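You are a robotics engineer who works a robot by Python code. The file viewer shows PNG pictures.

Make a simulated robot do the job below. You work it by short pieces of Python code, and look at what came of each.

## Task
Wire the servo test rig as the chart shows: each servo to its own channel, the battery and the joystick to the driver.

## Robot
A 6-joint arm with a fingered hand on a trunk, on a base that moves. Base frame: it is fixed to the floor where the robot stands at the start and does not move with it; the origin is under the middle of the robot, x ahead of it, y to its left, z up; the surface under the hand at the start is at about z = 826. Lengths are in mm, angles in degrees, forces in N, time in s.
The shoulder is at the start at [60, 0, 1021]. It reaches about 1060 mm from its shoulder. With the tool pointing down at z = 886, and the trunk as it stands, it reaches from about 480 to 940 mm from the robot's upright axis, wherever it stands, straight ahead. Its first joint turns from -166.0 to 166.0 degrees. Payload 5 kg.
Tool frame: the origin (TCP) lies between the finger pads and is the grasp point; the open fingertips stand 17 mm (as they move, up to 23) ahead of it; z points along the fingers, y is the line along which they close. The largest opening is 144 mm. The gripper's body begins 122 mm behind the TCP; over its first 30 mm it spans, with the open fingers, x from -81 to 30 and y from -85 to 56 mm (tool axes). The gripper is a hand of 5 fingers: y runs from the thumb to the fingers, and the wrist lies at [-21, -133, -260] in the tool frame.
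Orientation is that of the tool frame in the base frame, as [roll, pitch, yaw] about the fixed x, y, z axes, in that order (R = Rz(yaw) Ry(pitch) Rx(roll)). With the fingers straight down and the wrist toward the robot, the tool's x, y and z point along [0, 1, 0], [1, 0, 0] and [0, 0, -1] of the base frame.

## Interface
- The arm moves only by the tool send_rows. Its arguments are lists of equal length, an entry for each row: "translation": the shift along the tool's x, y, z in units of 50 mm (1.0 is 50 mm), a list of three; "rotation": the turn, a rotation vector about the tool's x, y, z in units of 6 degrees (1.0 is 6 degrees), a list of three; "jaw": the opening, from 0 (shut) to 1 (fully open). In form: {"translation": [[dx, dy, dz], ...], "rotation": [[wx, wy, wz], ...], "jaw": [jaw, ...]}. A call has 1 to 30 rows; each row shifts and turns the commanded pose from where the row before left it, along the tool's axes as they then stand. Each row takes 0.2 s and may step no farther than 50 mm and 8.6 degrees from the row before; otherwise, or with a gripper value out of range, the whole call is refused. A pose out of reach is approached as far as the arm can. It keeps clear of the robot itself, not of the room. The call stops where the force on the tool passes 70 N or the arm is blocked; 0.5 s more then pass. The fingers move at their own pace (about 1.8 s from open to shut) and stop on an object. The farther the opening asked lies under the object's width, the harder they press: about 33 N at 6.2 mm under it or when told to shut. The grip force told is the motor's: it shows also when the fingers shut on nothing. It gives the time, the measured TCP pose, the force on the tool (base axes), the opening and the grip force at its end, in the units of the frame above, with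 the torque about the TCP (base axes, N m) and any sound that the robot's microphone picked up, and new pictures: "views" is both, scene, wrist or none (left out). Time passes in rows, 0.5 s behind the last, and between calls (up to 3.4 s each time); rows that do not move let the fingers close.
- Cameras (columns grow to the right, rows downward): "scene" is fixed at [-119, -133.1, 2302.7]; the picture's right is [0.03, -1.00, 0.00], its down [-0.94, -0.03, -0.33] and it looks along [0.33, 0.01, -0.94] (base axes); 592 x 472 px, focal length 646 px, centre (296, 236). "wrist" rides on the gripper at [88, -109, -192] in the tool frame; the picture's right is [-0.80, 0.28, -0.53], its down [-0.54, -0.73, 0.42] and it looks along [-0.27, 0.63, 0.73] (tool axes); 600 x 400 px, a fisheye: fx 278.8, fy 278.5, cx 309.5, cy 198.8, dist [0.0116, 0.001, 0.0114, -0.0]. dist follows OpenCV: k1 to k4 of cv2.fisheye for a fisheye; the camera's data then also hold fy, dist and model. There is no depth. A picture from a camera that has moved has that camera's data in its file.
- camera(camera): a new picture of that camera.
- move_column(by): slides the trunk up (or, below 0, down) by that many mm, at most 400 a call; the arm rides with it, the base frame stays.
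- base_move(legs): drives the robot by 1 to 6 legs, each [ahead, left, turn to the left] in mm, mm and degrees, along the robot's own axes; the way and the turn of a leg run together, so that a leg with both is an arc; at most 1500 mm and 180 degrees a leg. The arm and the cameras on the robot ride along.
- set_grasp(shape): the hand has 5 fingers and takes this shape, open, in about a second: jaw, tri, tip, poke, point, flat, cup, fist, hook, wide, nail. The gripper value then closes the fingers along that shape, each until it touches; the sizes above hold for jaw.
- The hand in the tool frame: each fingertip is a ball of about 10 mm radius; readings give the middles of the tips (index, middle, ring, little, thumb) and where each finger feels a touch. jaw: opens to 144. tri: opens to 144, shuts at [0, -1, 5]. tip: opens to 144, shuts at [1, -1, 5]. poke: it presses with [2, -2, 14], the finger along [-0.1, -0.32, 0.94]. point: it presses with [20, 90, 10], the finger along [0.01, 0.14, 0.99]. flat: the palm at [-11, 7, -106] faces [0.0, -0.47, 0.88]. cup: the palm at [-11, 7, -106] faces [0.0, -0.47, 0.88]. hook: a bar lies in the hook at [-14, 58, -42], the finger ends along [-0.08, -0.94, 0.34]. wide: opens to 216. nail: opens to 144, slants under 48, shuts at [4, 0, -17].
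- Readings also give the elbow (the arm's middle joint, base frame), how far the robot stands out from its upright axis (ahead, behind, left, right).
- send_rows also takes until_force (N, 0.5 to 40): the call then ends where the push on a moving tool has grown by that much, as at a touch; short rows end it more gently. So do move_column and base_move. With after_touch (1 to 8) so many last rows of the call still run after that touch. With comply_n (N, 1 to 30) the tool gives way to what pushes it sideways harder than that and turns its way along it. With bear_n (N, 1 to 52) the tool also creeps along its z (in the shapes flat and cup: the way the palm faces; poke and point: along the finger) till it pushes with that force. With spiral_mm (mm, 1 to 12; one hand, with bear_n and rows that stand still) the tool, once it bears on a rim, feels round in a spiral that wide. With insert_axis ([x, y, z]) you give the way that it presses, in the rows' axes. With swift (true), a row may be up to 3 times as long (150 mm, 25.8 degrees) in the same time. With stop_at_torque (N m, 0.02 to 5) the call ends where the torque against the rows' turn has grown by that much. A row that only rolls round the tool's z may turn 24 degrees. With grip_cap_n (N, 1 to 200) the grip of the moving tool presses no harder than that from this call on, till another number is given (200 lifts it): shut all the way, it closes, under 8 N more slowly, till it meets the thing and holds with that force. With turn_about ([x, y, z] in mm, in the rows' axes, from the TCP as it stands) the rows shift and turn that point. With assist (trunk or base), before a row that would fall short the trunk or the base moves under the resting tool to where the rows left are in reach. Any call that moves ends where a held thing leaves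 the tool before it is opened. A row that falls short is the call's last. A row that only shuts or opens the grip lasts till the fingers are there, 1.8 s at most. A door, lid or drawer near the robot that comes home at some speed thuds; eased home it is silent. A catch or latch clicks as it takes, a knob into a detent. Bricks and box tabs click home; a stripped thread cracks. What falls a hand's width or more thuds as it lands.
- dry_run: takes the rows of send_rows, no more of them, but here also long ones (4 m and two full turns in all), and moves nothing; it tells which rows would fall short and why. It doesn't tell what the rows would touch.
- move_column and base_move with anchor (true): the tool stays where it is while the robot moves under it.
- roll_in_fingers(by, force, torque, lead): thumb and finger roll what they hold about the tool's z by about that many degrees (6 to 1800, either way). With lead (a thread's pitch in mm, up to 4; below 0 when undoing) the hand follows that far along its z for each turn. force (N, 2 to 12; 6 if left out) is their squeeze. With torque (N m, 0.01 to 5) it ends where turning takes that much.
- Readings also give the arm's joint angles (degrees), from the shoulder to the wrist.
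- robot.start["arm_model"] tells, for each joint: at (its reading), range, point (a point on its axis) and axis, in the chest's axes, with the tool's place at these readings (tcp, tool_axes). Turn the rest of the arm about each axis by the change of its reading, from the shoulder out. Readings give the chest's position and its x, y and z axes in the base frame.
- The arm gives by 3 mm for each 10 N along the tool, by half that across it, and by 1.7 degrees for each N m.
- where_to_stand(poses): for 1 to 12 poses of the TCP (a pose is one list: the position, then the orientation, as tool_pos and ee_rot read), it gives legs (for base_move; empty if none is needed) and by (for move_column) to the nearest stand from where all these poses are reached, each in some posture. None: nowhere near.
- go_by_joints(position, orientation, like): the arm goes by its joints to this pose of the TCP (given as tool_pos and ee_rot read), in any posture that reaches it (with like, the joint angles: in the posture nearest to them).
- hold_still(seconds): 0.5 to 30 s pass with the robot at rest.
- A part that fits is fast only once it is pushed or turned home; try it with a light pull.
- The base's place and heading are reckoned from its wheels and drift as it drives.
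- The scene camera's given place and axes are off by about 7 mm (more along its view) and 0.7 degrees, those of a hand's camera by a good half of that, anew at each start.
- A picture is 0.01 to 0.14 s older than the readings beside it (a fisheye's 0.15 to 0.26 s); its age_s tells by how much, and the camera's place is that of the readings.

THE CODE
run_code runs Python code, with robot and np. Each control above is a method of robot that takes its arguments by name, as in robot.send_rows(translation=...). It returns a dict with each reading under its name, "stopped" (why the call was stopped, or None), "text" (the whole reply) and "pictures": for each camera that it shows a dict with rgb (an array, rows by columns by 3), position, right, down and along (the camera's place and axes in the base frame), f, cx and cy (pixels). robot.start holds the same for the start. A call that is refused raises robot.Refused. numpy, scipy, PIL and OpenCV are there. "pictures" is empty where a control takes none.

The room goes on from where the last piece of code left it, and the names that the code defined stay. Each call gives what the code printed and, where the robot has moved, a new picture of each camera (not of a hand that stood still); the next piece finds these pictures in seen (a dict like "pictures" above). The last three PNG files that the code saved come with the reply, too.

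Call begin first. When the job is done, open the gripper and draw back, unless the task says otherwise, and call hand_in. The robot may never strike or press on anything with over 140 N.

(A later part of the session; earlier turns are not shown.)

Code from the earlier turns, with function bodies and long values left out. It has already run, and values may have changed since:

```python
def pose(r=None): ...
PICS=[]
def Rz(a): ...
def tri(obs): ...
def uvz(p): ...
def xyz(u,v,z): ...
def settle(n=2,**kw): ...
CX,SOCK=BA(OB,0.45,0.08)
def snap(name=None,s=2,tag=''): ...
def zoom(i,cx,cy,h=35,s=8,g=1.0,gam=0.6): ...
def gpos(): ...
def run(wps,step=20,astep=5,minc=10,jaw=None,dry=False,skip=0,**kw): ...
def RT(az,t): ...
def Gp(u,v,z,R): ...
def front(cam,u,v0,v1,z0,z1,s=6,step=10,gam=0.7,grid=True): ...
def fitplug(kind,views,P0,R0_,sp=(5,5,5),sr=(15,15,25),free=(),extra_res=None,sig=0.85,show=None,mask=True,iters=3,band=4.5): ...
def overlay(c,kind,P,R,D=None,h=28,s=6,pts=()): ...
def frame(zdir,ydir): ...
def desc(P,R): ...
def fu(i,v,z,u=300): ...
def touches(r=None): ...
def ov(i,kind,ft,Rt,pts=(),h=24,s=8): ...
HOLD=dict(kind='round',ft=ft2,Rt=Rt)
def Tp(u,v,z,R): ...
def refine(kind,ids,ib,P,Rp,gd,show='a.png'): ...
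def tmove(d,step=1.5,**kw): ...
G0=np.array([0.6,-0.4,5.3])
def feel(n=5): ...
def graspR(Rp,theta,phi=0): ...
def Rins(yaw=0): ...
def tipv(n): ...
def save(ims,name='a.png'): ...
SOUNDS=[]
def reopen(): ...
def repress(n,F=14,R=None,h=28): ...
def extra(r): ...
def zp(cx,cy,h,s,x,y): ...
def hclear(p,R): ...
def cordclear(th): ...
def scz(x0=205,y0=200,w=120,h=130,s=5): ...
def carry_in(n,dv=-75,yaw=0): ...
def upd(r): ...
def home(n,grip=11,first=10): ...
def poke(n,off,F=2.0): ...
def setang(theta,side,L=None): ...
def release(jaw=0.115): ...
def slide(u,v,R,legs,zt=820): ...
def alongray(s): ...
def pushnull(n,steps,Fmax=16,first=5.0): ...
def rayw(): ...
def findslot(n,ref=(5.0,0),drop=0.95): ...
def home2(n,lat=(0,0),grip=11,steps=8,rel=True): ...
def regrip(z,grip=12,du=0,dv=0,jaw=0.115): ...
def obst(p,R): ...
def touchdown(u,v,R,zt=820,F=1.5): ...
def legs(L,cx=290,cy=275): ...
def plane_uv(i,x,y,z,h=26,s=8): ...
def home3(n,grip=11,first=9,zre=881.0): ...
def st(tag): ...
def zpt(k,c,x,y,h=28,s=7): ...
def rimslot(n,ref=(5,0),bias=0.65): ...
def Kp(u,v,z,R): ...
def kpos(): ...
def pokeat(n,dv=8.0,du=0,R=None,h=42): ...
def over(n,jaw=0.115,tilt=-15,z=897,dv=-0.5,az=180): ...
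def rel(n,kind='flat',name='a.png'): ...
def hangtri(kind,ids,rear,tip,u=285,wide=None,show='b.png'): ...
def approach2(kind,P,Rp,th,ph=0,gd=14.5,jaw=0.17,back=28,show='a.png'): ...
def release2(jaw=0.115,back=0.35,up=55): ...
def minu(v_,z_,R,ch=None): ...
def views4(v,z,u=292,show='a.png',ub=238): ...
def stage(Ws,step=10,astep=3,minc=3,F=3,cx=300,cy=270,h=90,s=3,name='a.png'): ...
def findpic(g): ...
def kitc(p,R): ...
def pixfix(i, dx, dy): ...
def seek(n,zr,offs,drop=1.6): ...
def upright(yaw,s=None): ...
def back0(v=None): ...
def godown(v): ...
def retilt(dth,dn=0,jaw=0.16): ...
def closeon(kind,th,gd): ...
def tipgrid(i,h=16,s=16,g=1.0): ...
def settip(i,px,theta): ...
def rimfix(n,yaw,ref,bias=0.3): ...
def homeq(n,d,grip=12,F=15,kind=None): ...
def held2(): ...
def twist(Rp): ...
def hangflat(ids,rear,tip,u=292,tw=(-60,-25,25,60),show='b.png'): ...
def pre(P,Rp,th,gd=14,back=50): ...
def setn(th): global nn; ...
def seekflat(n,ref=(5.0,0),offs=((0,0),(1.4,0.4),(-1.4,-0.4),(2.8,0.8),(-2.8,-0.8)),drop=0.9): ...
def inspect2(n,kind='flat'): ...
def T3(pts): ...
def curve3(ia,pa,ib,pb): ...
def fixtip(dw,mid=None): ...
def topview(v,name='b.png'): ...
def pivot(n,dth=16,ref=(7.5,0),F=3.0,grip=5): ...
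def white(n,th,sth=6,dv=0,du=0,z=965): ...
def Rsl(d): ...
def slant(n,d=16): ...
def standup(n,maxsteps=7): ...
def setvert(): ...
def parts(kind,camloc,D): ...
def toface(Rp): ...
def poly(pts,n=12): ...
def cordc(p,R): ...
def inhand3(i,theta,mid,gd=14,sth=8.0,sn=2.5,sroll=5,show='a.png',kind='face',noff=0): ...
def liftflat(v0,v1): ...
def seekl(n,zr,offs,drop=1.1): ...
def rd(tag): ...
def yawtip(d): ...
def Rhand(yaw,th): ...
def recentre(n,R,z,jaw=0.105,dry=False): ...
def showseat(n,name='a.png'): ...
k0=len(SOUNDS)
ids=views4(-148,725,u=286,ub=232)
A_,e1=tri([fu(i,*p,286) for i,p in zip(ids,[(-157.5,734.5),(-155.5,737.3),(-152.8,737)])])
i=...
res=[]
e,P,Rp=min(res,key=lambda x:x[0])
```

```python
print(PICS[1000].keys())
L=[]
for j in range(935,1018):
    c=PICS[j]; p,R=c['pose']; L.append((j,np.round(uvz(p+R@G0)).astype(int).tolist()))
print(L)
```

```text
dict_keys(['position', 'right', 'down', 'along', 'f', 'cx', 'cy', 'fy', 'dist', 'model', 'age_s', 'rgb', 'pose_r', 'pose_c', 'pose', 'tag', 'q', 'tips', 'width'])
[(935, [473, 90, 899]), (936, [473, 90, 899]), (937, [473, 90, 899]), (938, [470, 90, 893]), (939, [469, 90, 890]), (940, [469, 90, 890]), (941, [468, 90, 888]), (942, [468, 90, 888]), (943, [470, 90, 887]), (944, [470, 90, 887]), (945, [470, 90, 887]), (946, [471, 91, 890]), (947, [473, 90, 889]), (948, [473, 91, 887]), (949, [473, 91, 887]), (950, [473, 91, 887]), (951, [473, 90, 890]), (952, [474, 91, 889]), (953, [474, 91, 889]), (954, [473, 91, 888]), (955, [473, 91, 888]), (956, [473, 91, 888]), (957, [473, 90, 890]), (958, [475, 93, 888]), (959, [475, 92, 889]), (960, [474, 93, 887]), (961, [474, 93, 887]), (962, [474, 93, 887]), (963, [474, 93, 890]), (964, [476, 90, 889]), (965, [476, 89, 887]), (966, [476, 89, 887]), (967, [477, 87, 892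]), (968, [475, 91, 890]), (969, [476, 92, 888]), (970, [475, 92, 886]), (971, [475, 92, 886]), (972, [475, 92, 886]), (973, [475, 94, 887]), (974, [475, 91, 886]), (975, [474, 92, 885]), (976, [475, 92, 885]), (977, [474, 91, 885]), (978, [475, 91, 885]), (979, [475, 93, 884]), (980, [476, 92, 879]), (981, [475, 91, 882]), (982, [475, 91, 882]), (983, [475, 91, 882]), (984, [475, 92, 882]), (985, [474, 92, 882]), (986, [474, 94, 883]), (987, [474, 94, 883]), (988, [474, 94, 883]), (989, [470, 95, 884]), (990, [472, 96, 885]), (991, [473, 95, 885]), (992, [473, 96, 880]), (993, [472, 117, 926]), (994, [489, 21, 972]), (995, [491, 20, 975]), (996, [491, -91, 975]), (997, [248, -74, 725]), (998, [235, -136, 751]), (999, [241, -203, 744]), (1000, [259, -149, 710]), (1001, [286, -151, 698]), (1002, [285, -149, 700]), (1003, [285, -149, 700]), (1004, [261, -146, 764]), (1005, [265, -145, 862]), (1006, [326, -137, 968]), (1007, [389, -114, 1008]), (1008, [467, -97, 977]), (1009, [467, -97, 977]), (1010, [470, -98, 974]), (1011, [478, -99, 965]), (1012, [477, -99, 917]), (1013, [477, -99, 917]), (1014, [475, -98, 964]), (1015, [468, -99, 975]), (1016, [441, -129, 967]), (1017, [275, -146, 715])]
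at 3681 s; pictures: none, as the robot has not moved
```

```python
print([(j,np.round(uvz(PICS[j]['pose'][0]+PICS[j]['pose'][1]@G0)).astype(int).tolist(),PICS[j]['width']) for j in range(912,936)])
print([(j,PICS[j]['width'],PICS[j]['tips'][0],PICS[j]['tips'][4]) for j in range(1003,1017)])
save([zoom(j,297,260,24,7,g=1.2) for j in (1003,1004,1005,1006,1007)],'a.png')
save([zoom(j,310,270,130,2,gam=0.8) for j in (1005,1006,1007)],'c.png')
```

```text
[(912, [475, -50, 880], 4.4), (913, [474, -52, 877], 5.5), (914, [475, -52, 877], 5.5), (915, [475, -52, 878], 14.3), (916, [474, -51, 883], 7.3), (917, [474, -51, 883], 7.3), (918, [476, -50, 880], 8.0), (919, [490, -20, 976], 17.0), (920, [247, 40, 758], 22.0), (921, [240, -24, 786], 21.8), (922, [237, -89, 776], 21.8), (923, [242, -32, 720], 19.7), (924, [269, -34, 715], 19.7), (925, [287, -35, 716], 19.7), (926, [302, -40, 723], 19.7), (927, [302, -40, 723], 0.2), (928, [260, -14, 765], 0.2), (929, [264, -14, 859], 0.2), (930, [325, 2, 972], 0.2), (931, [389, 24, 1005], 0.2), (932, [402, 19, 984], 0.2), (933, [424, 51, 975], 0.2), (934, [464, 77, 947], 0.2), (935, [473, 90, 899], 0.2)]
[(1003, 2.4, array([ 2.1, 10.1,  6.1]), array([  0.2, -11.6,   4. ])), (1004, 2.4, array([ 2.1, 10.1,  6.1]), array([ -0.9, -12.4,   3.6])), (1005, 2.4, array([ 2.1, 10.1,  6.1]), array([ -0.6, -11.7,   3.9])), (1006, 2.4, array([ 2.1, 10.1,  6.1]), array([ -0.6, -11.7,   3.9])), (1007, 2.4, array([ 2.1, 10.1,  6.1]), array([ -0.6, -11.7,   3.9])), (1008, 2.4, array([ 2.1, 10.1,  6.1]), array([ -0.6, -11.7,   3.9])), (1009, 2.4, array([ 2.1, 10.1,  6.1]), array([ -0.6, -11.7,   3.9])), (1010, 2.4, array([ 2.1, 10.1,  6.1]), array([ -0.6, -11.7,   3.9])), (1011, 2.4, array([ 2.1, 10.1,  6.1]), array([ -0.6, -11.7,   3.9])), (1012, 2.4, array([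 2.1, 10.1,  6.1]), array([ -0.6, -11.7,   3.9])), (1013, 3.0, array([ 2.1, 10.1,  6.1]), array([ -0.6, -11.7,   3.9])), (1014, 3.0, array([ 2.1, 10.1,  6.1]), array([ -0.6, -11.7,   3.9])), (1015, 0.0, array([2.4, 9.7, 5.8]), array([ -1.4, -11.7,   3.6])), (1016, 0.0, array([ 1.9, 10.1,  7.1]), array([ -0.8, -11.4,   4.9]))]
at 3681 s; pictures: a.png, c.png
```

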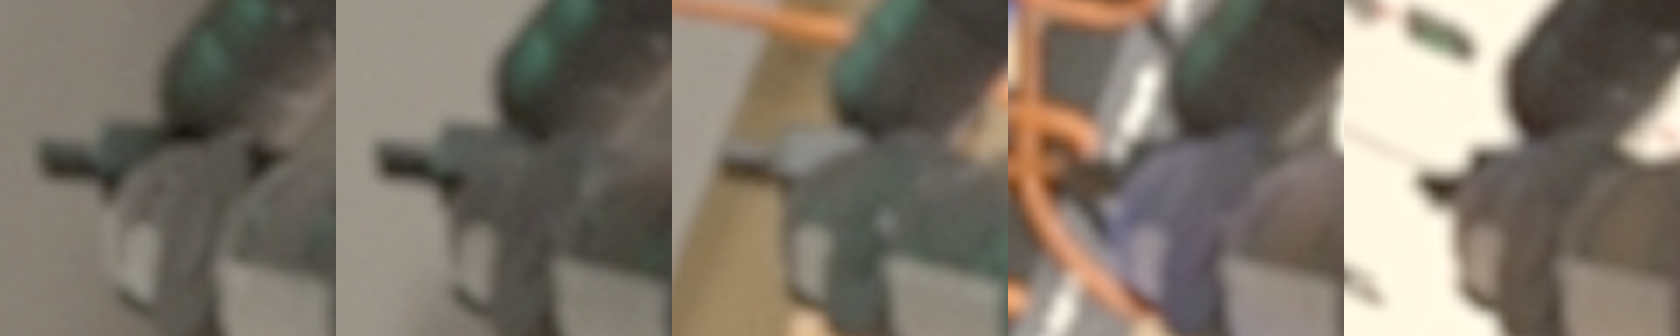

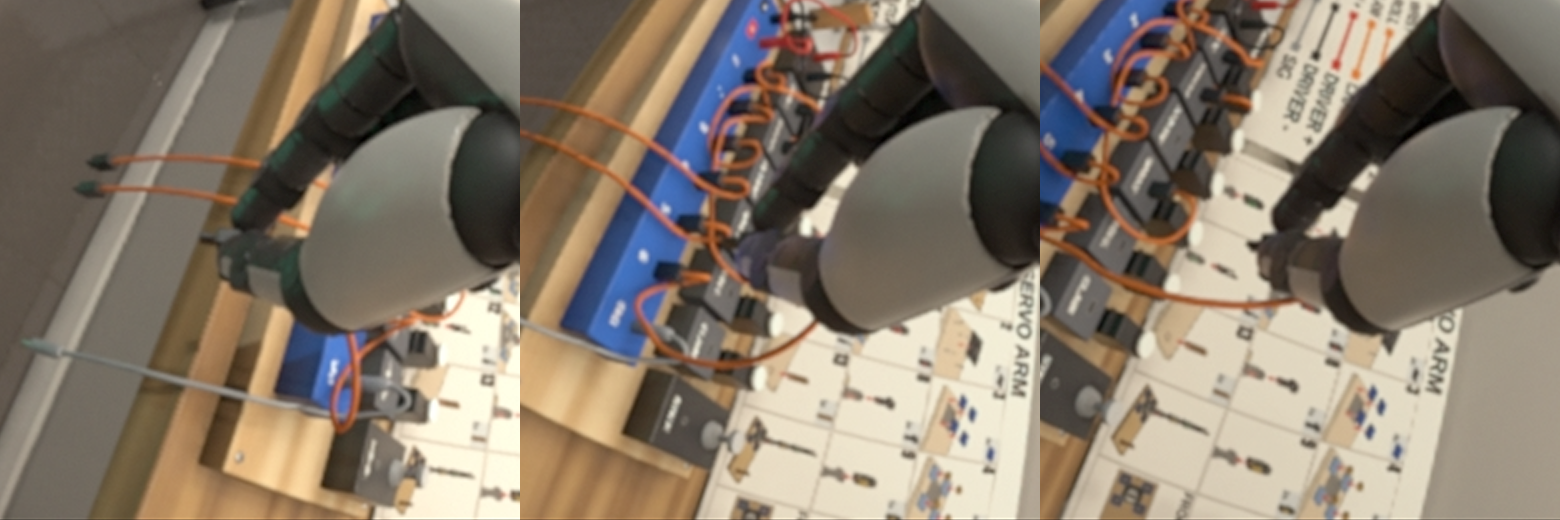

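```python
ids2=[]
for w in [Gp(235,-75,690,RT(180,-40)),Gp(240,-60,650,RT(180,-45)),Gp(235,-75,720,Rz(-20)@RT(180,-45))]:
    try:
        run([w],minc=8); settle(3); ids2.append(snap())
    except Exception as e: print(e)
save([overlay(PICS[i],'flat',P,Rp,h=22,s=10) for i in ids2]); print(ids2)
```

```text
[1022, 1023, 1024]
at 3687 s; pictures: scene, wrist, a.png
```

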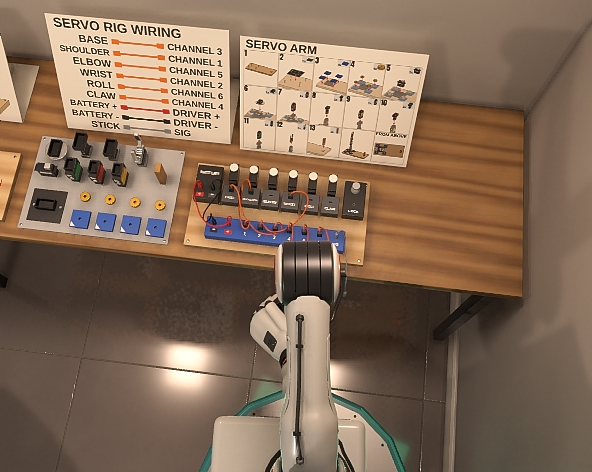

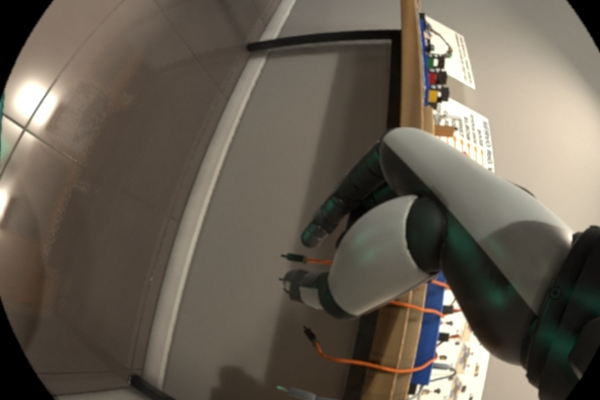

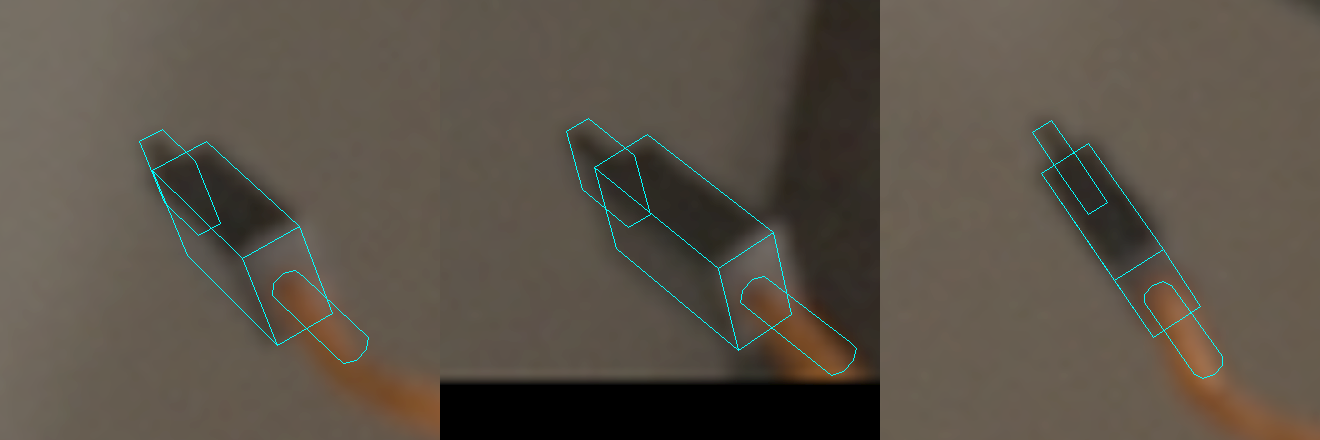

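```python
idsA=ids+[ids2[0],ids2[2]]
P,Rp,D,e=fitplug('flat',idsA,P,Rp,sr=(12,12,15),iters=3); print(desc(P,Rp),e)
save([overlay(PICS[i],'flat',P,Rp,h=18,s=10) for i in idsA])
for kind,Rq in (('face',toface(Rp)),('flat',Rp),('flat',Rp@np.diag([-1,-1,1]))):
  for th in (35,45,55):
    R=graspR(Rq,th,0); g=uvz(P-Rq[:,2]*14); print(kind,th,'z',uvz(R[:,2]),'y',uvz(R[:,1]))
    try: run([Gp(240,-120,735,RT(180,-42)),Gp(*(g-uvz(R[:,2])*45),R),Gp(*g,R)],dry=True)
    except Exception as e: print(e)
```

```text
front [ 309.59 -143.63  717.1 ] axis [ 0.58  0.43 -0.69] wide [ 0.77 -0.56  0.3 ] 5.8768495498338185
face 35 z [ 0.93  0.08 -0.35] y [0.22 0.65 0.73]
20 E 0.0 dq 14.0 {'table': (19, 10, 19), 'rwall': (192, 21, 14), 'bwall': (511, 0, 19), 'chart': (311, 0, 19), 'rig': (153, 0, 19), 'kit': (233, 10, 0)}
[[  -3.   62.  144.   13.  -96.  -38.]
 [  21.   55.  142.  -29.  -76.  -52.]
 [  31.   59.  138.  -41.  -81.  -48.]
 [  38.   69.  133.  -39.  -97.  -42.]
 [  42.   79.  127.  -35. -114.  -32.]
 [  43.   89.  121.  -22. -135.  -16.]
 [  37.   92.  115.   -6. -146.   -2.]] [  35.   92.  113.   -4. -147.    0.]
face 45 z [ 0.97 -0.05 -0.23] y [0.2  0.65 0.73]
21 E 12.4 dq 16.0 {'table': (25, 10, 20), 'rwall': (210, 21, 12), 'bwall': (511, 0, 20), 'chart': (312, 0, 20), 'rig': (153, 0, 20), 'kit': (233, 10, 0)}
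[[  -3.   62.  144.   13.  -96.  -38.]
 [  21.   55.  142.  -29.  -76.  -52.]
 [  31.   60.  138.  -39.  -82.  -50.]
 [  37.   71.  134.  -35. -101.  -46.]
 [  40.   82.  128.  -27. -120.  -37.]
 [  38.   93.  120.   -8. -147.  -16.]
 [  36.   96.  114.    9. -164.    4.]] [  32.   96.  110.   16. -164.    9.]
face 55 z [ 0.98 -0.17 -0.1 ] y [0.19 0.67 0.72]
22 E 39.2 dq 16.0 {'table': (29, 2, 21), 'rwall': (215, 21, 18), 'bwall': (512, 0, 21), 'chart': (312, 0, 21), 'rig': (153, 0, 21), 'kit': (233, 10, 0)}
[[  -3.   62.  144.   13.  -96.  -38.]
 [  21.   55.  142.  -29.  -76.  -52.]
 [  30.   61.  139.  -36.  -83.  -52.]
 [  35.   73.  134.  -30. -104.  -49.]
 [  37.   85.  127.  -19. -127.  -39.]
 [  33.   96.  118.   12. -164.   -8.]
 [  40.  100.  112.    2. -164.   -6.]
 [  33.   97.  108.   13. -164.    3.]] [  33.   97.  108.   13. -164.    3.]
flat 35 z [ 0.38 -0.09 -0.92] y [ 0.7  -0.62  0.35]
34 E 0.0 dq 14.0 {'table': (-12, 3, 33), 'rwall': (302, 21, 6), 'bwall': (498, 2, 33), 'chart': (291, 3, 33), 'rig': (130, 3, 33), 'kit': (213, 19, 33)}
[[  -3.   62.  144.   13.  -96.  -38.]
 [  26.   54.  140.  -38.  -73.  -49.]
 [  23.   59.  143.  -14.  -93.  -30.]
 [  13.   63.  144.   16. -112.   -2.]
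 [  -3.   62.  145.   47. -115.   28.]
 [ -15.   57.  144.   63.  -98.   41.]
 [ -20.   50.  141.   74.  -76.   43.]] [-17.  58. 134.  71. -78.  44.]
flat 45 z [ 0.28 -0.24 -0.93] y [ 0.7  -0.61  0.36]
34 E 0.0 dq 14.0 {'table': (-12, 3, 32), 'rwall': (305, 21, 4), 'bwall': (493, 3, 33), 'chart': (285, 3, 33), 'rig': (124, 3, 33), 'kit': (178, 19, 31)}
[[  -3.   62.  144.   13.  -96.  -38.]
 [  25.   54.  141.  -37.  -74.  -49.]
 [  20.   59.  144.   -8.  -95.  -31.]
 [   5.   62.  145.   28. -113.   -1.]
 [ -13.   60.  144.   57. -107.   22.]
 [ -22.   54.  140.   73.  -87.   27.]
 [ -25.   49.  135.   88.  -70.   23.]] [-22.  56. 130.  84. -72.  26.]
flat 55 z [ 0.17 -0.37 -0.91] y [ 0.71 -0.6   0.38]
34 E 0.0 dq 14.0 {'table': (-12, 3, 31), 'rwall': (305, 21, 4), 'bwall': (487, 3, 33), 'chart': (278, 4, 33), 'rig': (117, 3, 33), 'kit': (138, 19, 30)}
[[  -3.   62.  144.   13.  -96.  -38.]
 [  25.   54.  141.  -36.  -74.  -50.]
 [  16.   60.  144.   -2.  -97.  -32.]
 [  -3.   62.  145.   38. -112.   -1.]
 [ -20.   59.  142.   65. -100.   14.]
 [ -28.   54.  135.   84.  -81.   13.]
 [ -28.   50.  127.  104.  -70.    5.]] [-25.  57. 123.  99. -71.   9.]
flat 35 z [ 0.57  0.79 -0.21] y [-0.82  0.53 -0.21]
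23 E 0.0 dq 14.0 {'table': (-6, 18, 22), 'rwall': (114, 18, 19), 'bwall': (499, 1, 22), 'chart': (302, 5, 22), 'rig': (143, 5, 22), 'kit': (233, 10, 0)}
[[  -3.   62.  144.   13.  -96.  -38.]
 [  21.   55.  142.  -29.  -76.  -52.]
 [  32.   56.  136.  -54.  -71.  -54.]
 [  38.   60.  127.  -71.  -73.  -55.]
 [  42.   64.  118.  -84.  -79.  -54.]
 [  43.   69.  107.  -94.  -86.  -53.]
 [  43.   73.   95. -100.  -95.  -52.]
 [  39.   76.   90.  -99.  -98.  -52.]] [ 37.  76.  90. -97. -97. -52.]
flat 45 z [ 0.54  0.84 -0.04] y [-0.82  0.52 -0.22]
24 E 0.0 dq 14.0 {'table': (-14, 18, 23), 'rwall': (99, 18, 20), 'bwall': (499, 1, 23), 'chart': (302, 1, 23), 'rig': (144, 5, 23), 'kit': (233, 10, 0)}
[[  -3.   62.  144.   13.  -96.  -38.]
 [  26.   53.  140.  -41.  -70.  -51.]
 [  38.   61.  130.  -64.  -75.  -56.]
 [  43.   68.  116.  -82.  -83.  -56.]
 [  45.   76.   99.  -93.  -95.  -54.]
 [  43.   84.   81.  -97. -111.  -51.]] [  38.   84.   81.  -93. -109.  -52.]
flat 55 z [0.49 0.86 0.13] y [-0.83  0.51 -0.24]
25 E 0.0 dq 14.0 {'table': (-11, 18, 24), 'rwall': (91, 18, 21), 'bwall': (486, 19, 24), 'chart': (302, 1, 24), 'rig': (145, 1, 24), 'kit': (233, 10, 0)}
[[  -3.   62.  144.   13.  -96.  -38.]
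 [  26.   53.  140.  -41.  -70.  -51.]
 [  38.   62.  129.  -63.  -77.  -57.]
 [  45.   71.  114.  -80.  -87.  -56.]
 [  46.   80.   95.  -89. -101.  -54.]
 [  44.   90.   74.  -90. -120.  -49.]
 [  38.   92.   70.  -86. -123.  -49.]] [  38.   92.   70.  -86. -123.  -49.]
at 3687 s; pictures: a.png
```

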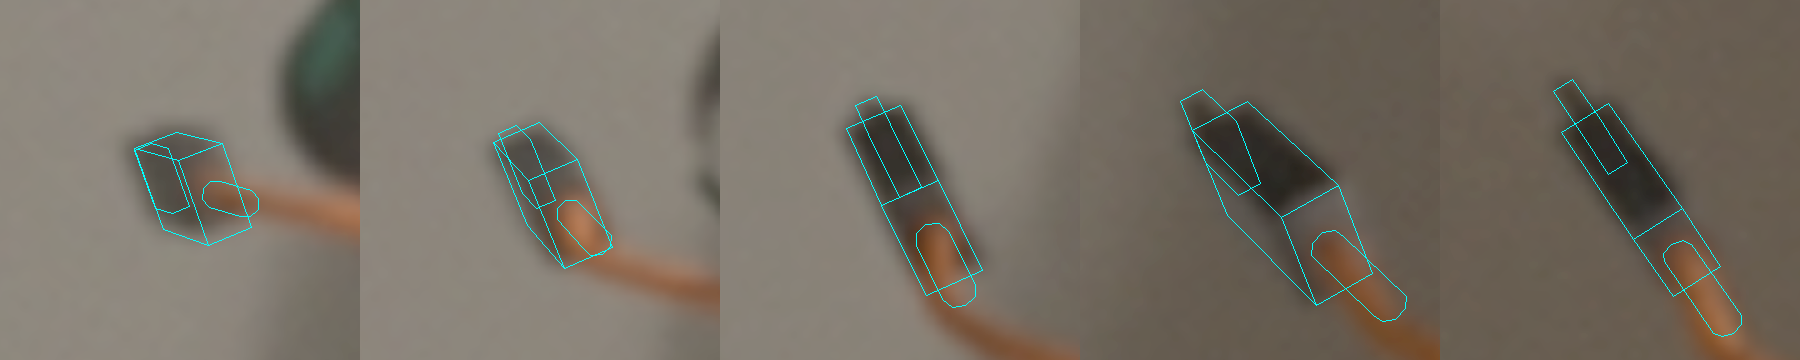

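```python
Rf=toface(Rp); TH=38; setn(TH); R=graspR(Rf,TH,0); g=uvz(P-Rf[:,2]*14)
run([Gp(240,-120,735,RT(180,-42)),Gp(*(g-uvz(R[:,2])*55),R)],minc=5,jaw=0.17); settle(2); i0=snap()
ia,ib=approach2('face',P,Rf,TH,gd=14,show='b.png'); P2,Rp2,ft,Rt,off=refine('face',idsA+[ia],ib,P,Rf,14)
```

```text
off [-0.69  0.23  1.51] None
front [ 309.35 -143.26  717.14] axis [ 0.61  0.42 -0.68] wide [0.23 0.72 0.65] err 6.3
grip point off [0.42 0.79 0.61] axis [ 0.55 -0.12  0.82] wide [0.13 0.99 0.06] err 5.1
at 3695 s; pictures: scene, wrist, b.png, a.png
```

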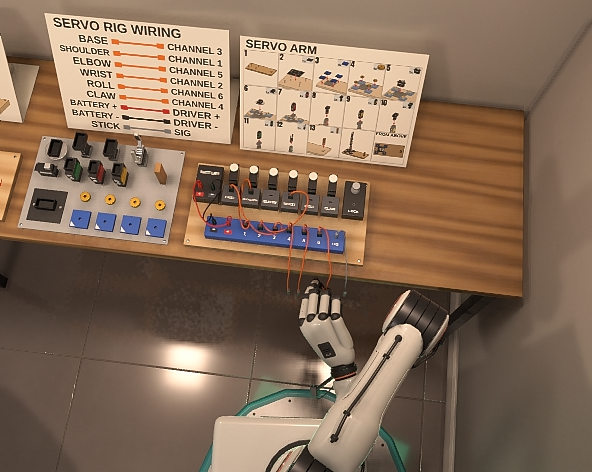

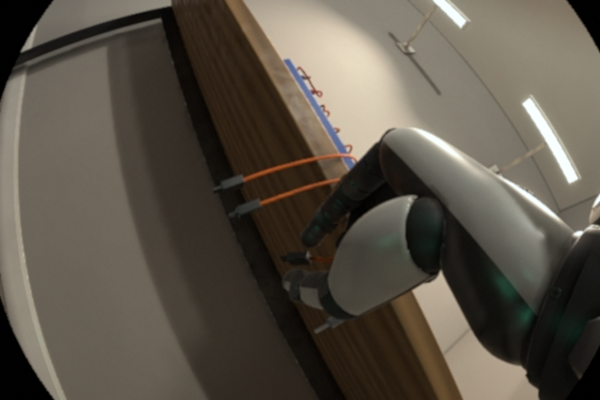

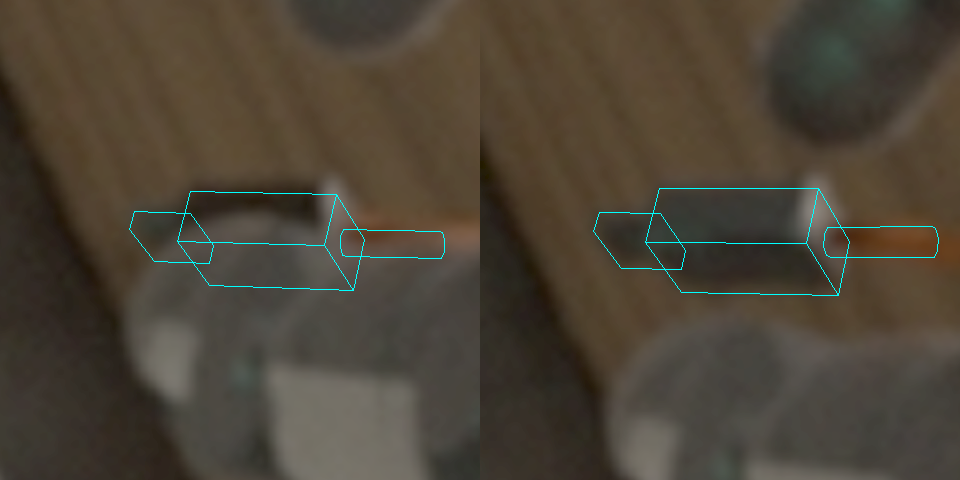

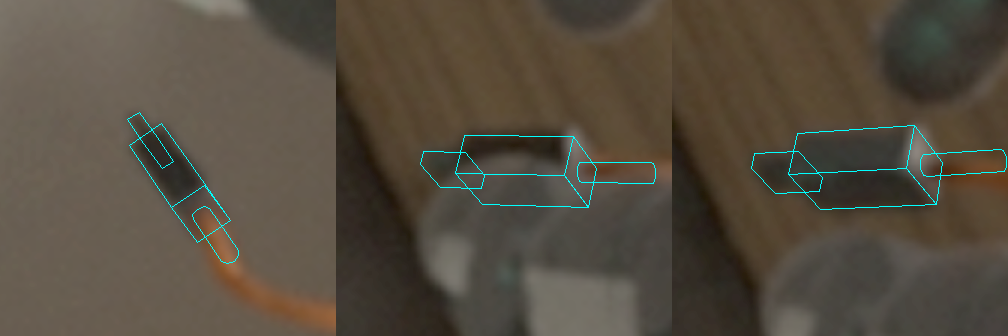

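```python
tmove(off*0.7); settle(3); ib=snap(); settle(6,jaw=0,grip_cap_n=7); tc=feel(4); i=snap()
inhand3(i,35,tc[0].mean(0),show=None); save([zoom(ib,297,260,26,10,g=1.5),ov(i,'face',HOLD['ft'],HOLD['Rt'],h=26,s=10),zoom(i,297,260,26,10,g=1.5)])
```

```text
touch [ 1.18  4.1   4.75  1.02 -3.92  4.8 ] tips [  1.9  10.8   4.9   0.2 -13.6   4.4] rel [-0.72 -6.7  -0.15  0.82  9.68  0.4 ] w 3.8 g 7.2
in hand: theta 41.8 side -8.7 gd 13.7 noff 1.8 roll -0.4 tip [13.76 -3.33 21.71] err 15.2
at 3701 s; pictures: scene, wrist, a.png
```

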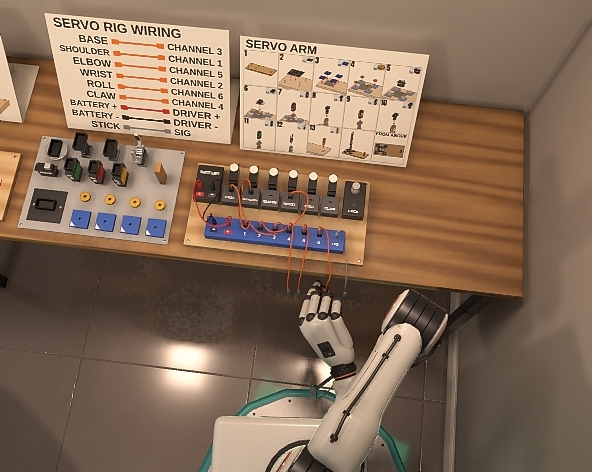

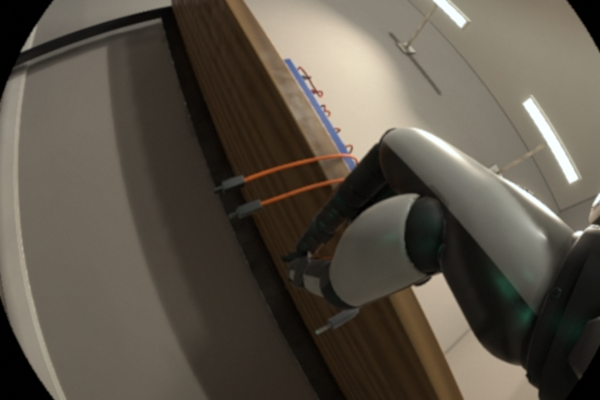

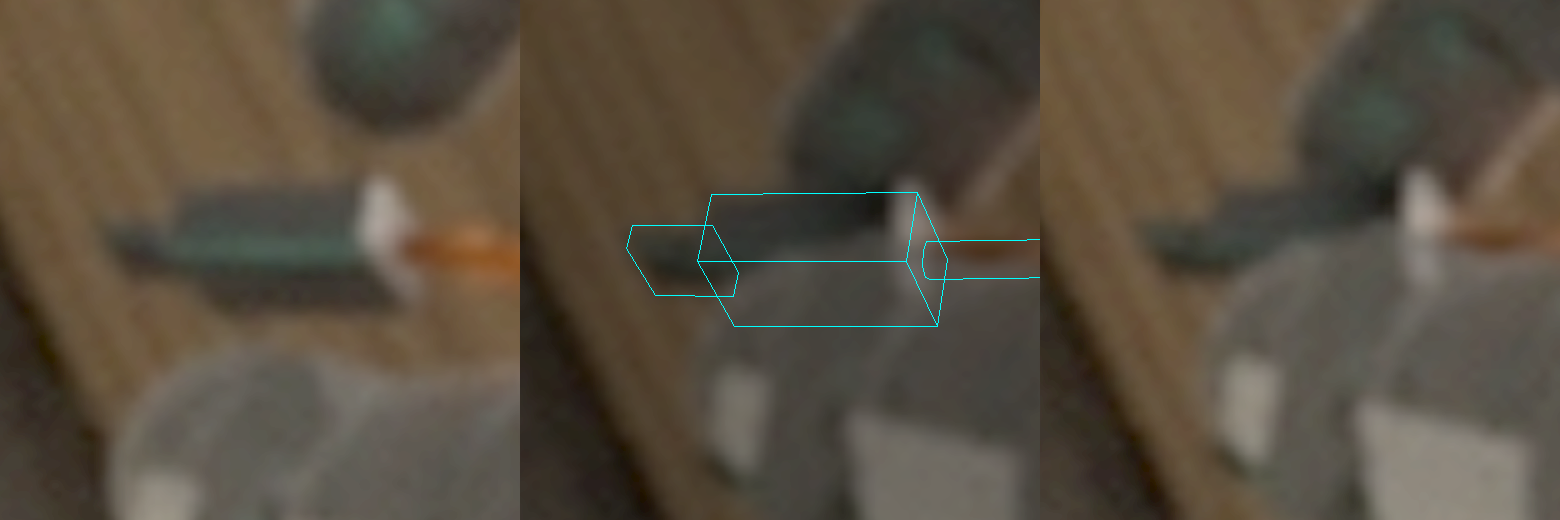

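```python
k0=len(SOUNDS); g=gpos(); R=pose()[1]
ok=stage([[Gp(g[0]-35,g[1],g[2]+3,R),Gp(255,-120,750,RT(180,-42))],[Gp(255,-75,800,RT(180,-33)),Gp(262,-35,860,RT(180,-27))],[Gp(286,-15,915,RT(180,-29)),Gp(325,-15,960,RT(180,-35))]],name='b.png',h=130,s=2,cx=310,cy=260)
ii=list(range(len(PICS)-3,len(PICS))); save([zoom(j,297,260,24,9,g=1.2) for j in ii],'a.png')
```

```text
[ 254. -120.  753.] [-0.5  0.1  0.2] None
[263. -35. 858.] [ 0.4 -0.3  0. ] None
[324. -16. 961.] [0.7 0.5 1. ] None
at 3719 s; pictures: scene, wrist, b.png, a.png
```

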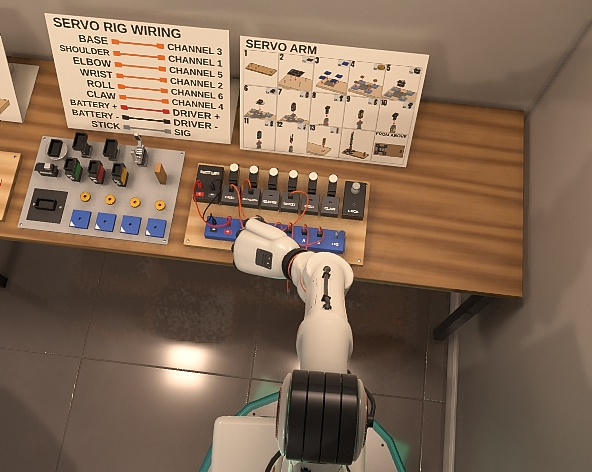

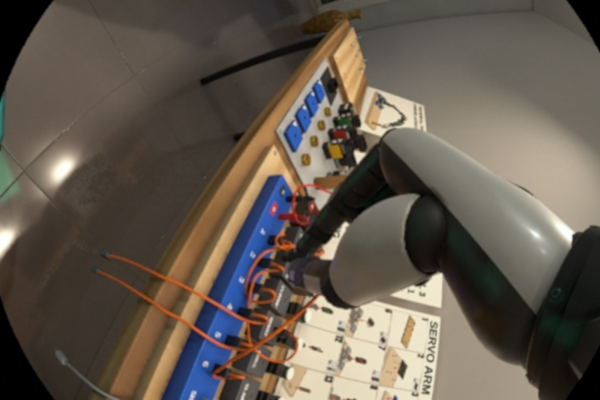

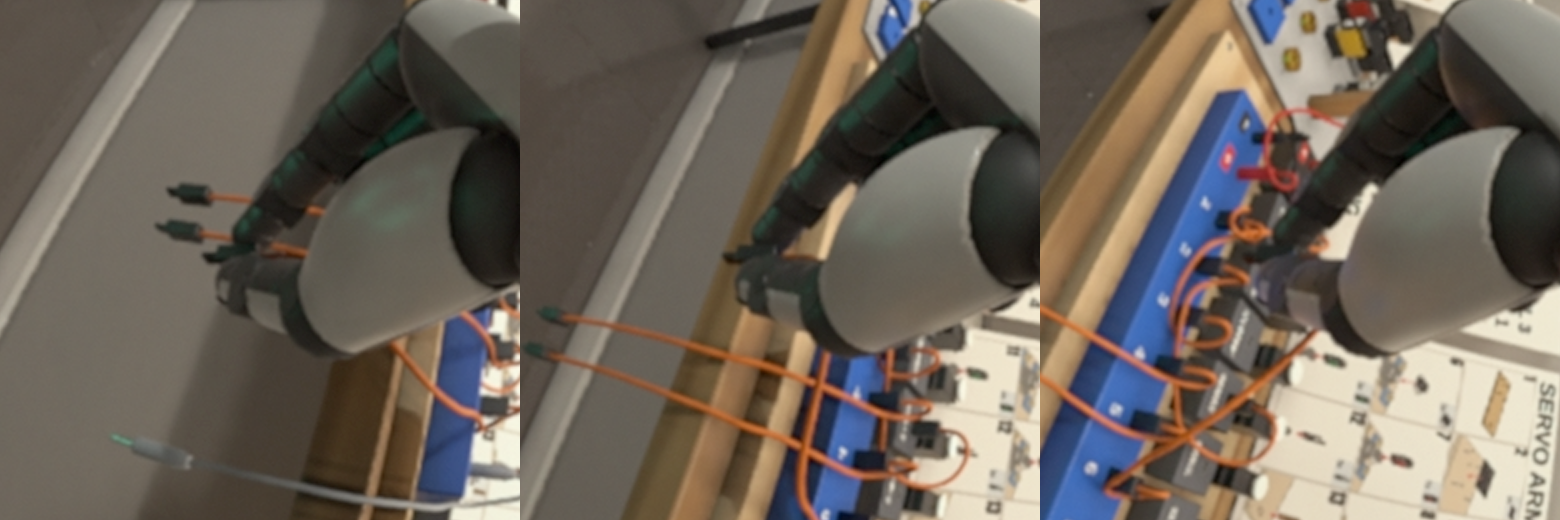

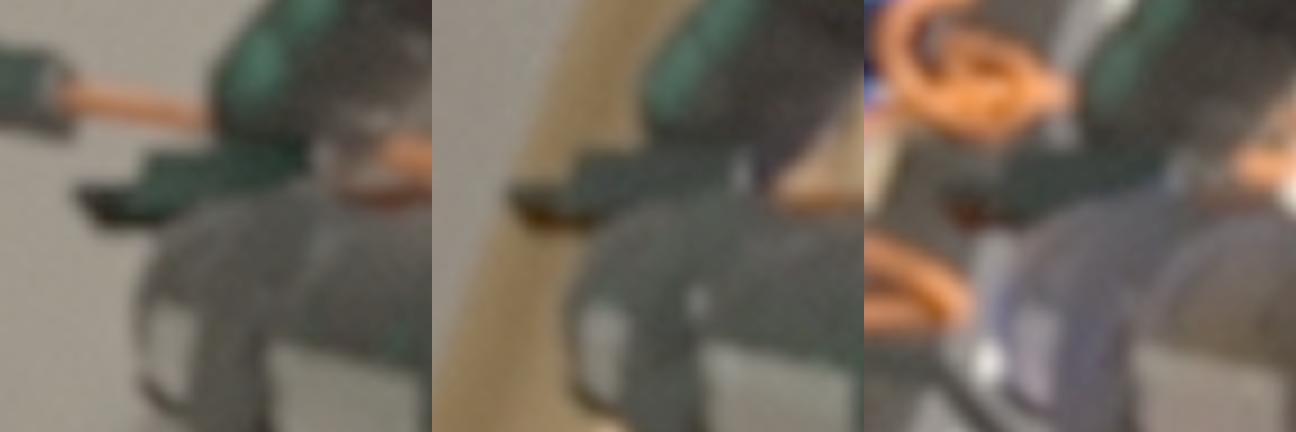

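```python
n='ROLL'; s_=SOCK[n]; R=Rins(-90)
Ws=[[Gp(390,-20,975,RT(180,-48)),Gp(425,-30,975,Rz(-15)@RT(180,-53))],[Gp(450,-50,970,Rz(-40)@RT(180,-54)),Gp(465,-70,965,Rz(-65)@RT(180,-53))],[Tp(s_[0],s_[1],s_[2]+70,R)]]
run(sum(Ws,[])+[Tp(s_[0],s_[1],s_[2]+3,R)],dry=True)
ok=stage(Ws,name='b.png',h=130,s=2,cx=310,cy=260,minc=0)
ii=list(range(len(PICS)-3,len(PICS))); save([zoom(j,297,260,24,9,g=1.2) for j in ii],'a.png'); print(SOUNDS[k0:])
```

```text
31 E 0.0 dq 10.0 {'table': (56, 1, 30), 'rwall': (415, 21, 0), 'bwall': (295, 10, 26), 'chart': (130, 2, 30), 'rig': (1, 1, 30), 'kit': (104, 19, 30)}
[[  3.  10. 138. -73. -42.   6.]
 [  2.  15. 136. -45. -44. -23.]
 [ -8.  18. 135.   1. -41. -51.]
 [-17.  23. 128.  48. -43. -74.]
 [-22.  30. 116.  86. -52. -89.]
 [-21.  34. 108. 104. -59. -81.]
 [-21.  43. 105. 102. -60. -71.]] [-21.  43. 105. 102. -60. -71.]
[423. -30. 976.] [ 0.3  0.2 -0.4] None
[468. -70. 965.] [-0.7 -0.6  0.6] None
[475. -97. 954.] [0.4 0.2 0.5] None
[]
at 3732 s; pictures: scene, wrist, b.png, a.png
```

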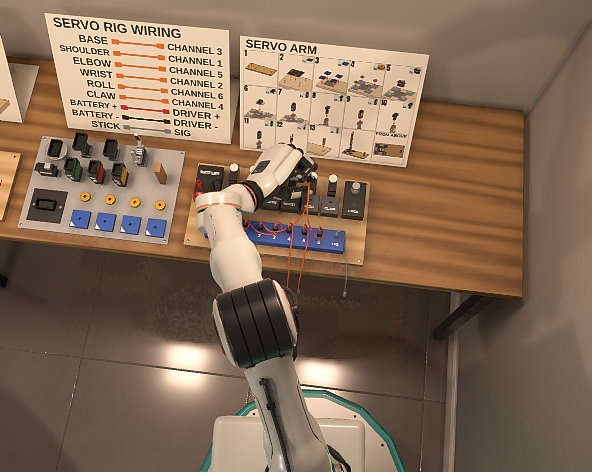

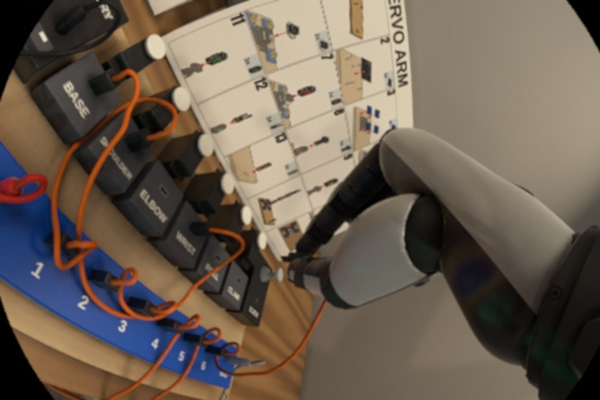

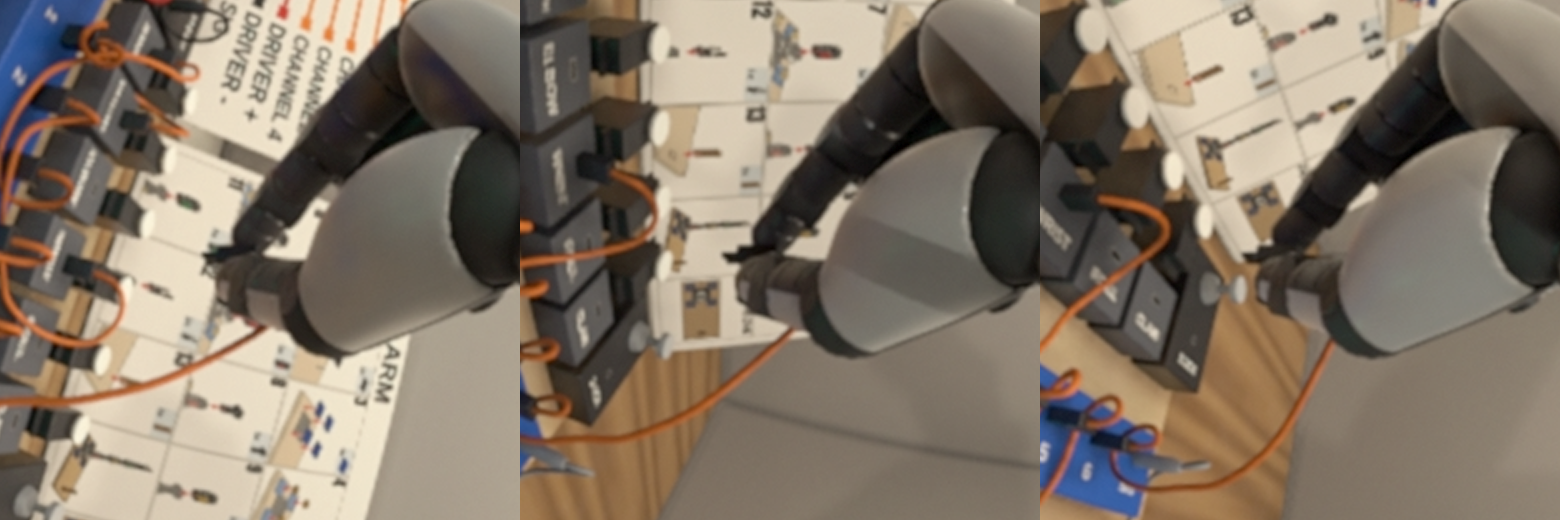

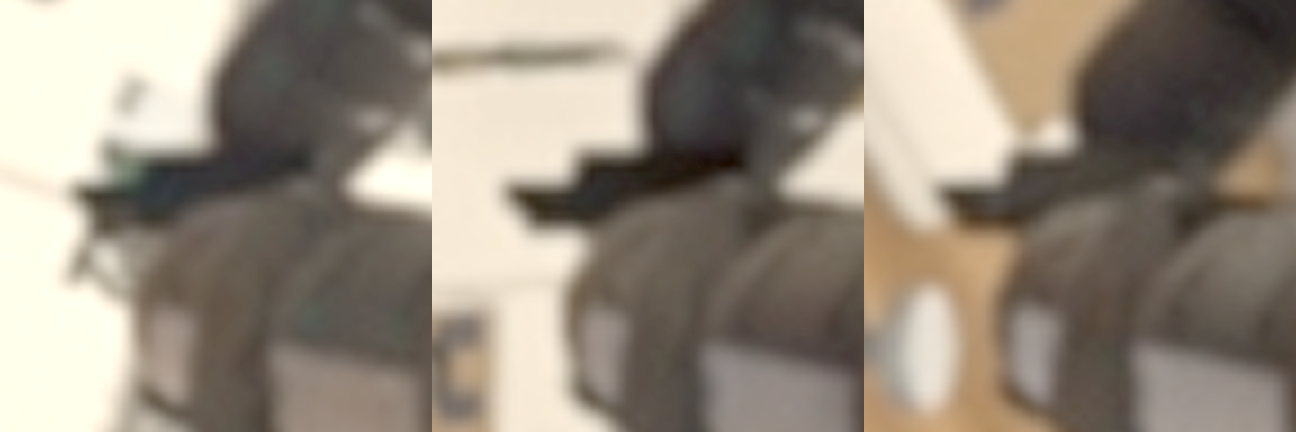

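```python
tc=feel(3); iw=len(PICS)-2
inhand3(iw,38,tc[0].mean(0),gd=14,sth=5,sn=1.5,show='c.png'); R=Rins(-90)
ok=stage([[Tp(s_[0],s_[1]-14,s_[2]+30,R)],[Tp(s_[0],s_[1]-14,s_[2]+7,R)],[Tp(s_[0],s_[1]-6,s_[2]+6,R)]],step=6,h=55,s=5,cx=280,cy=255,minc=-20); print(tipv(n))
```

```text
touch [ 1.2   3.03  4.53  1.2  -5.17  5.13] tips [  1.9  10.8   4.9   0.5 -13.8   3.7] rel [-0.7  -7.77 -0.37  0.7   8.63  1.43] w 3.3 g 6.8
in hand: theta 39.3 side -6.3 gd 13.1 noff 0.3 roll -3.5 tip [13.98 -3.49 20.95] err 16.5
[ 476. -113.  916.] [-0.1 -0.9  0.4] None
[ 475. -110.  891.] [-0.3 -0.7 -0.3] None
[ 476. -105.  891.] [ 0.1  0.4 -0.2] None
(array([ 1.33, -6.82,  6.34]), 1039, 9)
at 3739 s; pictures: scene, wrist, c.png, a.png
```

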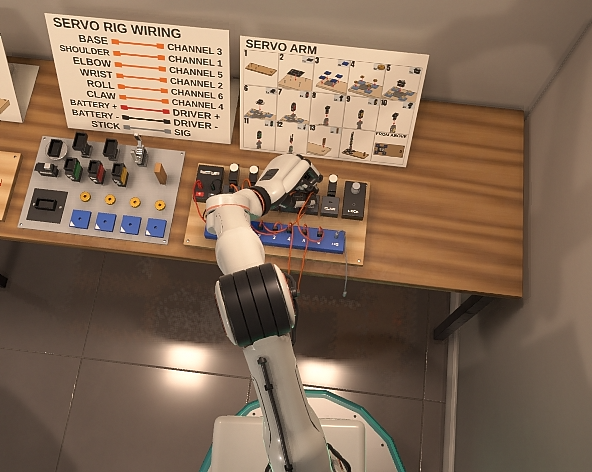

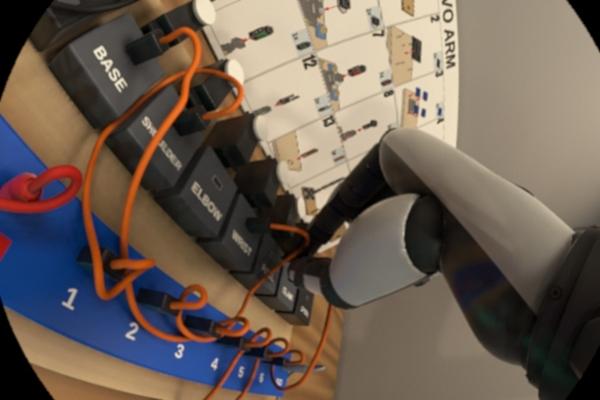

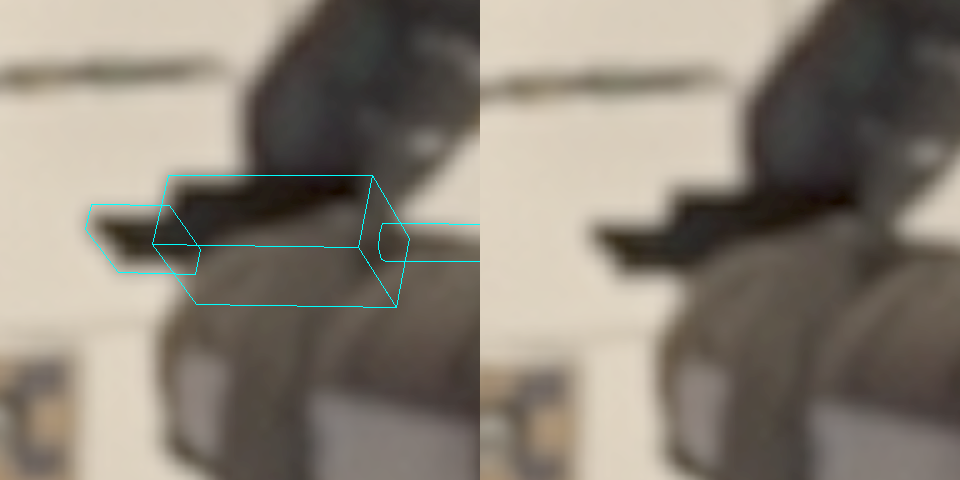

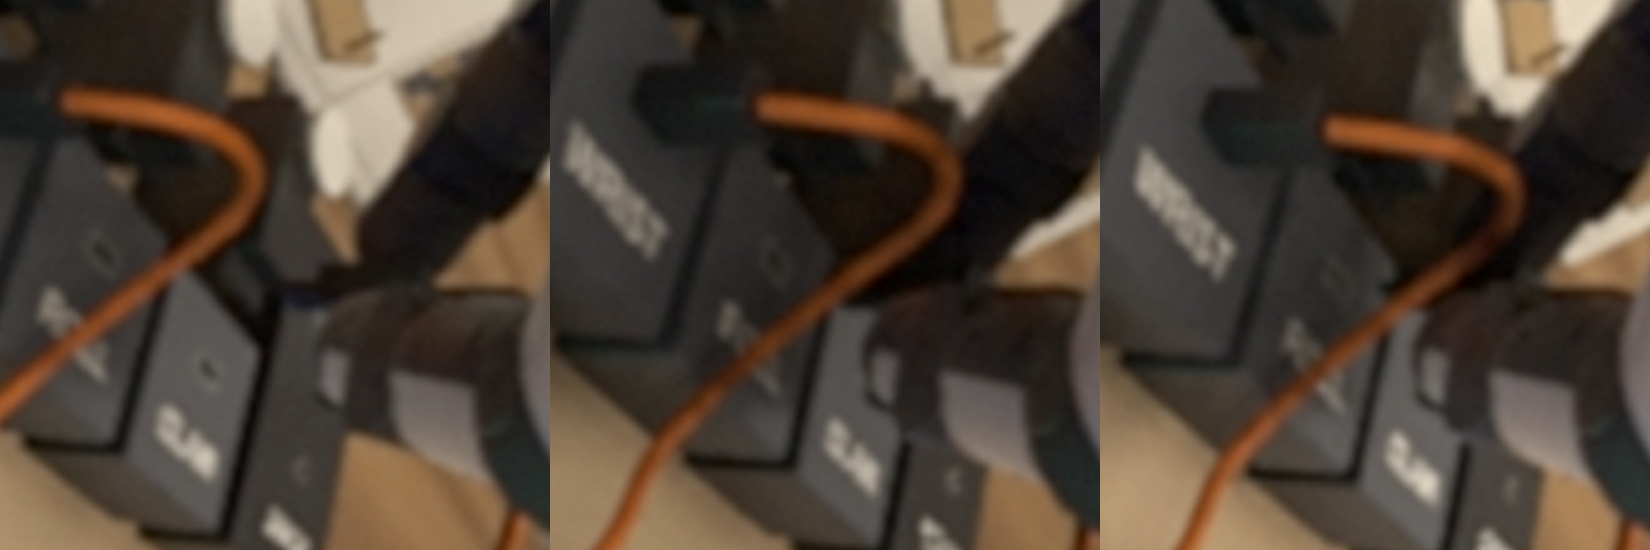

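```python
zr=rimfix(n,-90,(-5,-2),bias=0.3); print(zr)
```

```text
aligned [-4.67 -1.85  3.79] 9
poke (-5, -2) -> [-4.84 -1.94  0.6 ] 9 F [-0.2  -0.12  0.71] z0 0.71 
ray [ 0.44 -0.8  -0.42] s 1.0
theta 37.3 side -5.1 gd 13.5 tip [13.69 -3.07 21.78]
turn 2.4
[-0.07  0.59 -0.32] [[1.3, 2.1, 4.8], None, None, None, [0.6, -5.1, 5.1]]
0.705170828586478
at 3747 s; pictures: scene, wrist, b.png
```

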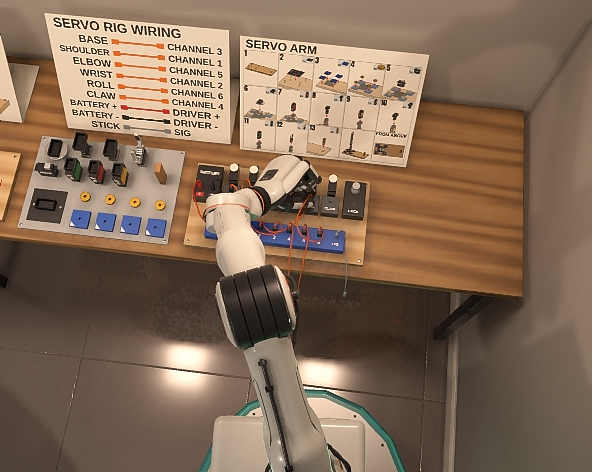

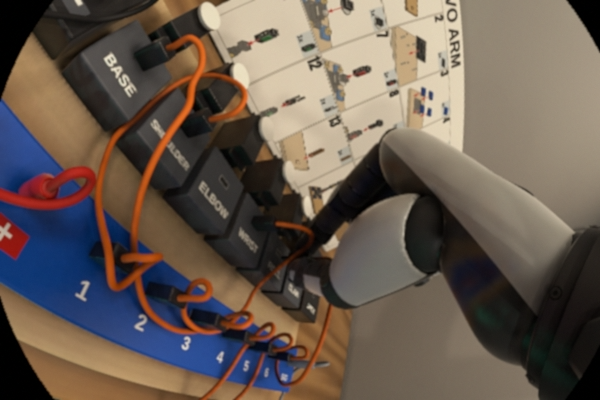

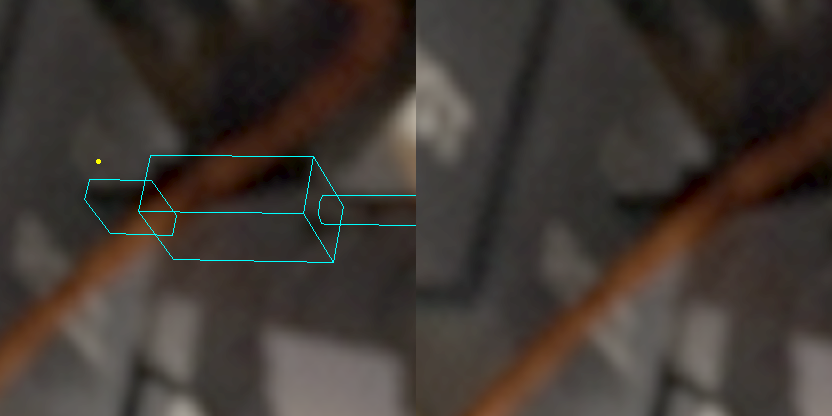

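```python
found=seekl(n,0.3,[(0,0),(-1.2,0.5),(1.2,-0.5)],drop=1.4); print(found)
```

```text
poke (0, 0) -> [-0.09 -0.34 -0.59] 8 F [-0.18  0.4   0.61] z0 -0.50 
poke (-1.2, 0.5) -> [-1.03  0.63 -0.77] 9 F [0.53 0.07 0.67] z0 -0.67 
poke (1.2, -0.5) -> [ 0.38 -0.58 -0.41] 8 F [-0.53  0.45  0.57] z0 -0.32 
False
at 3762 s; pictures: scene, wrist, a.png
```

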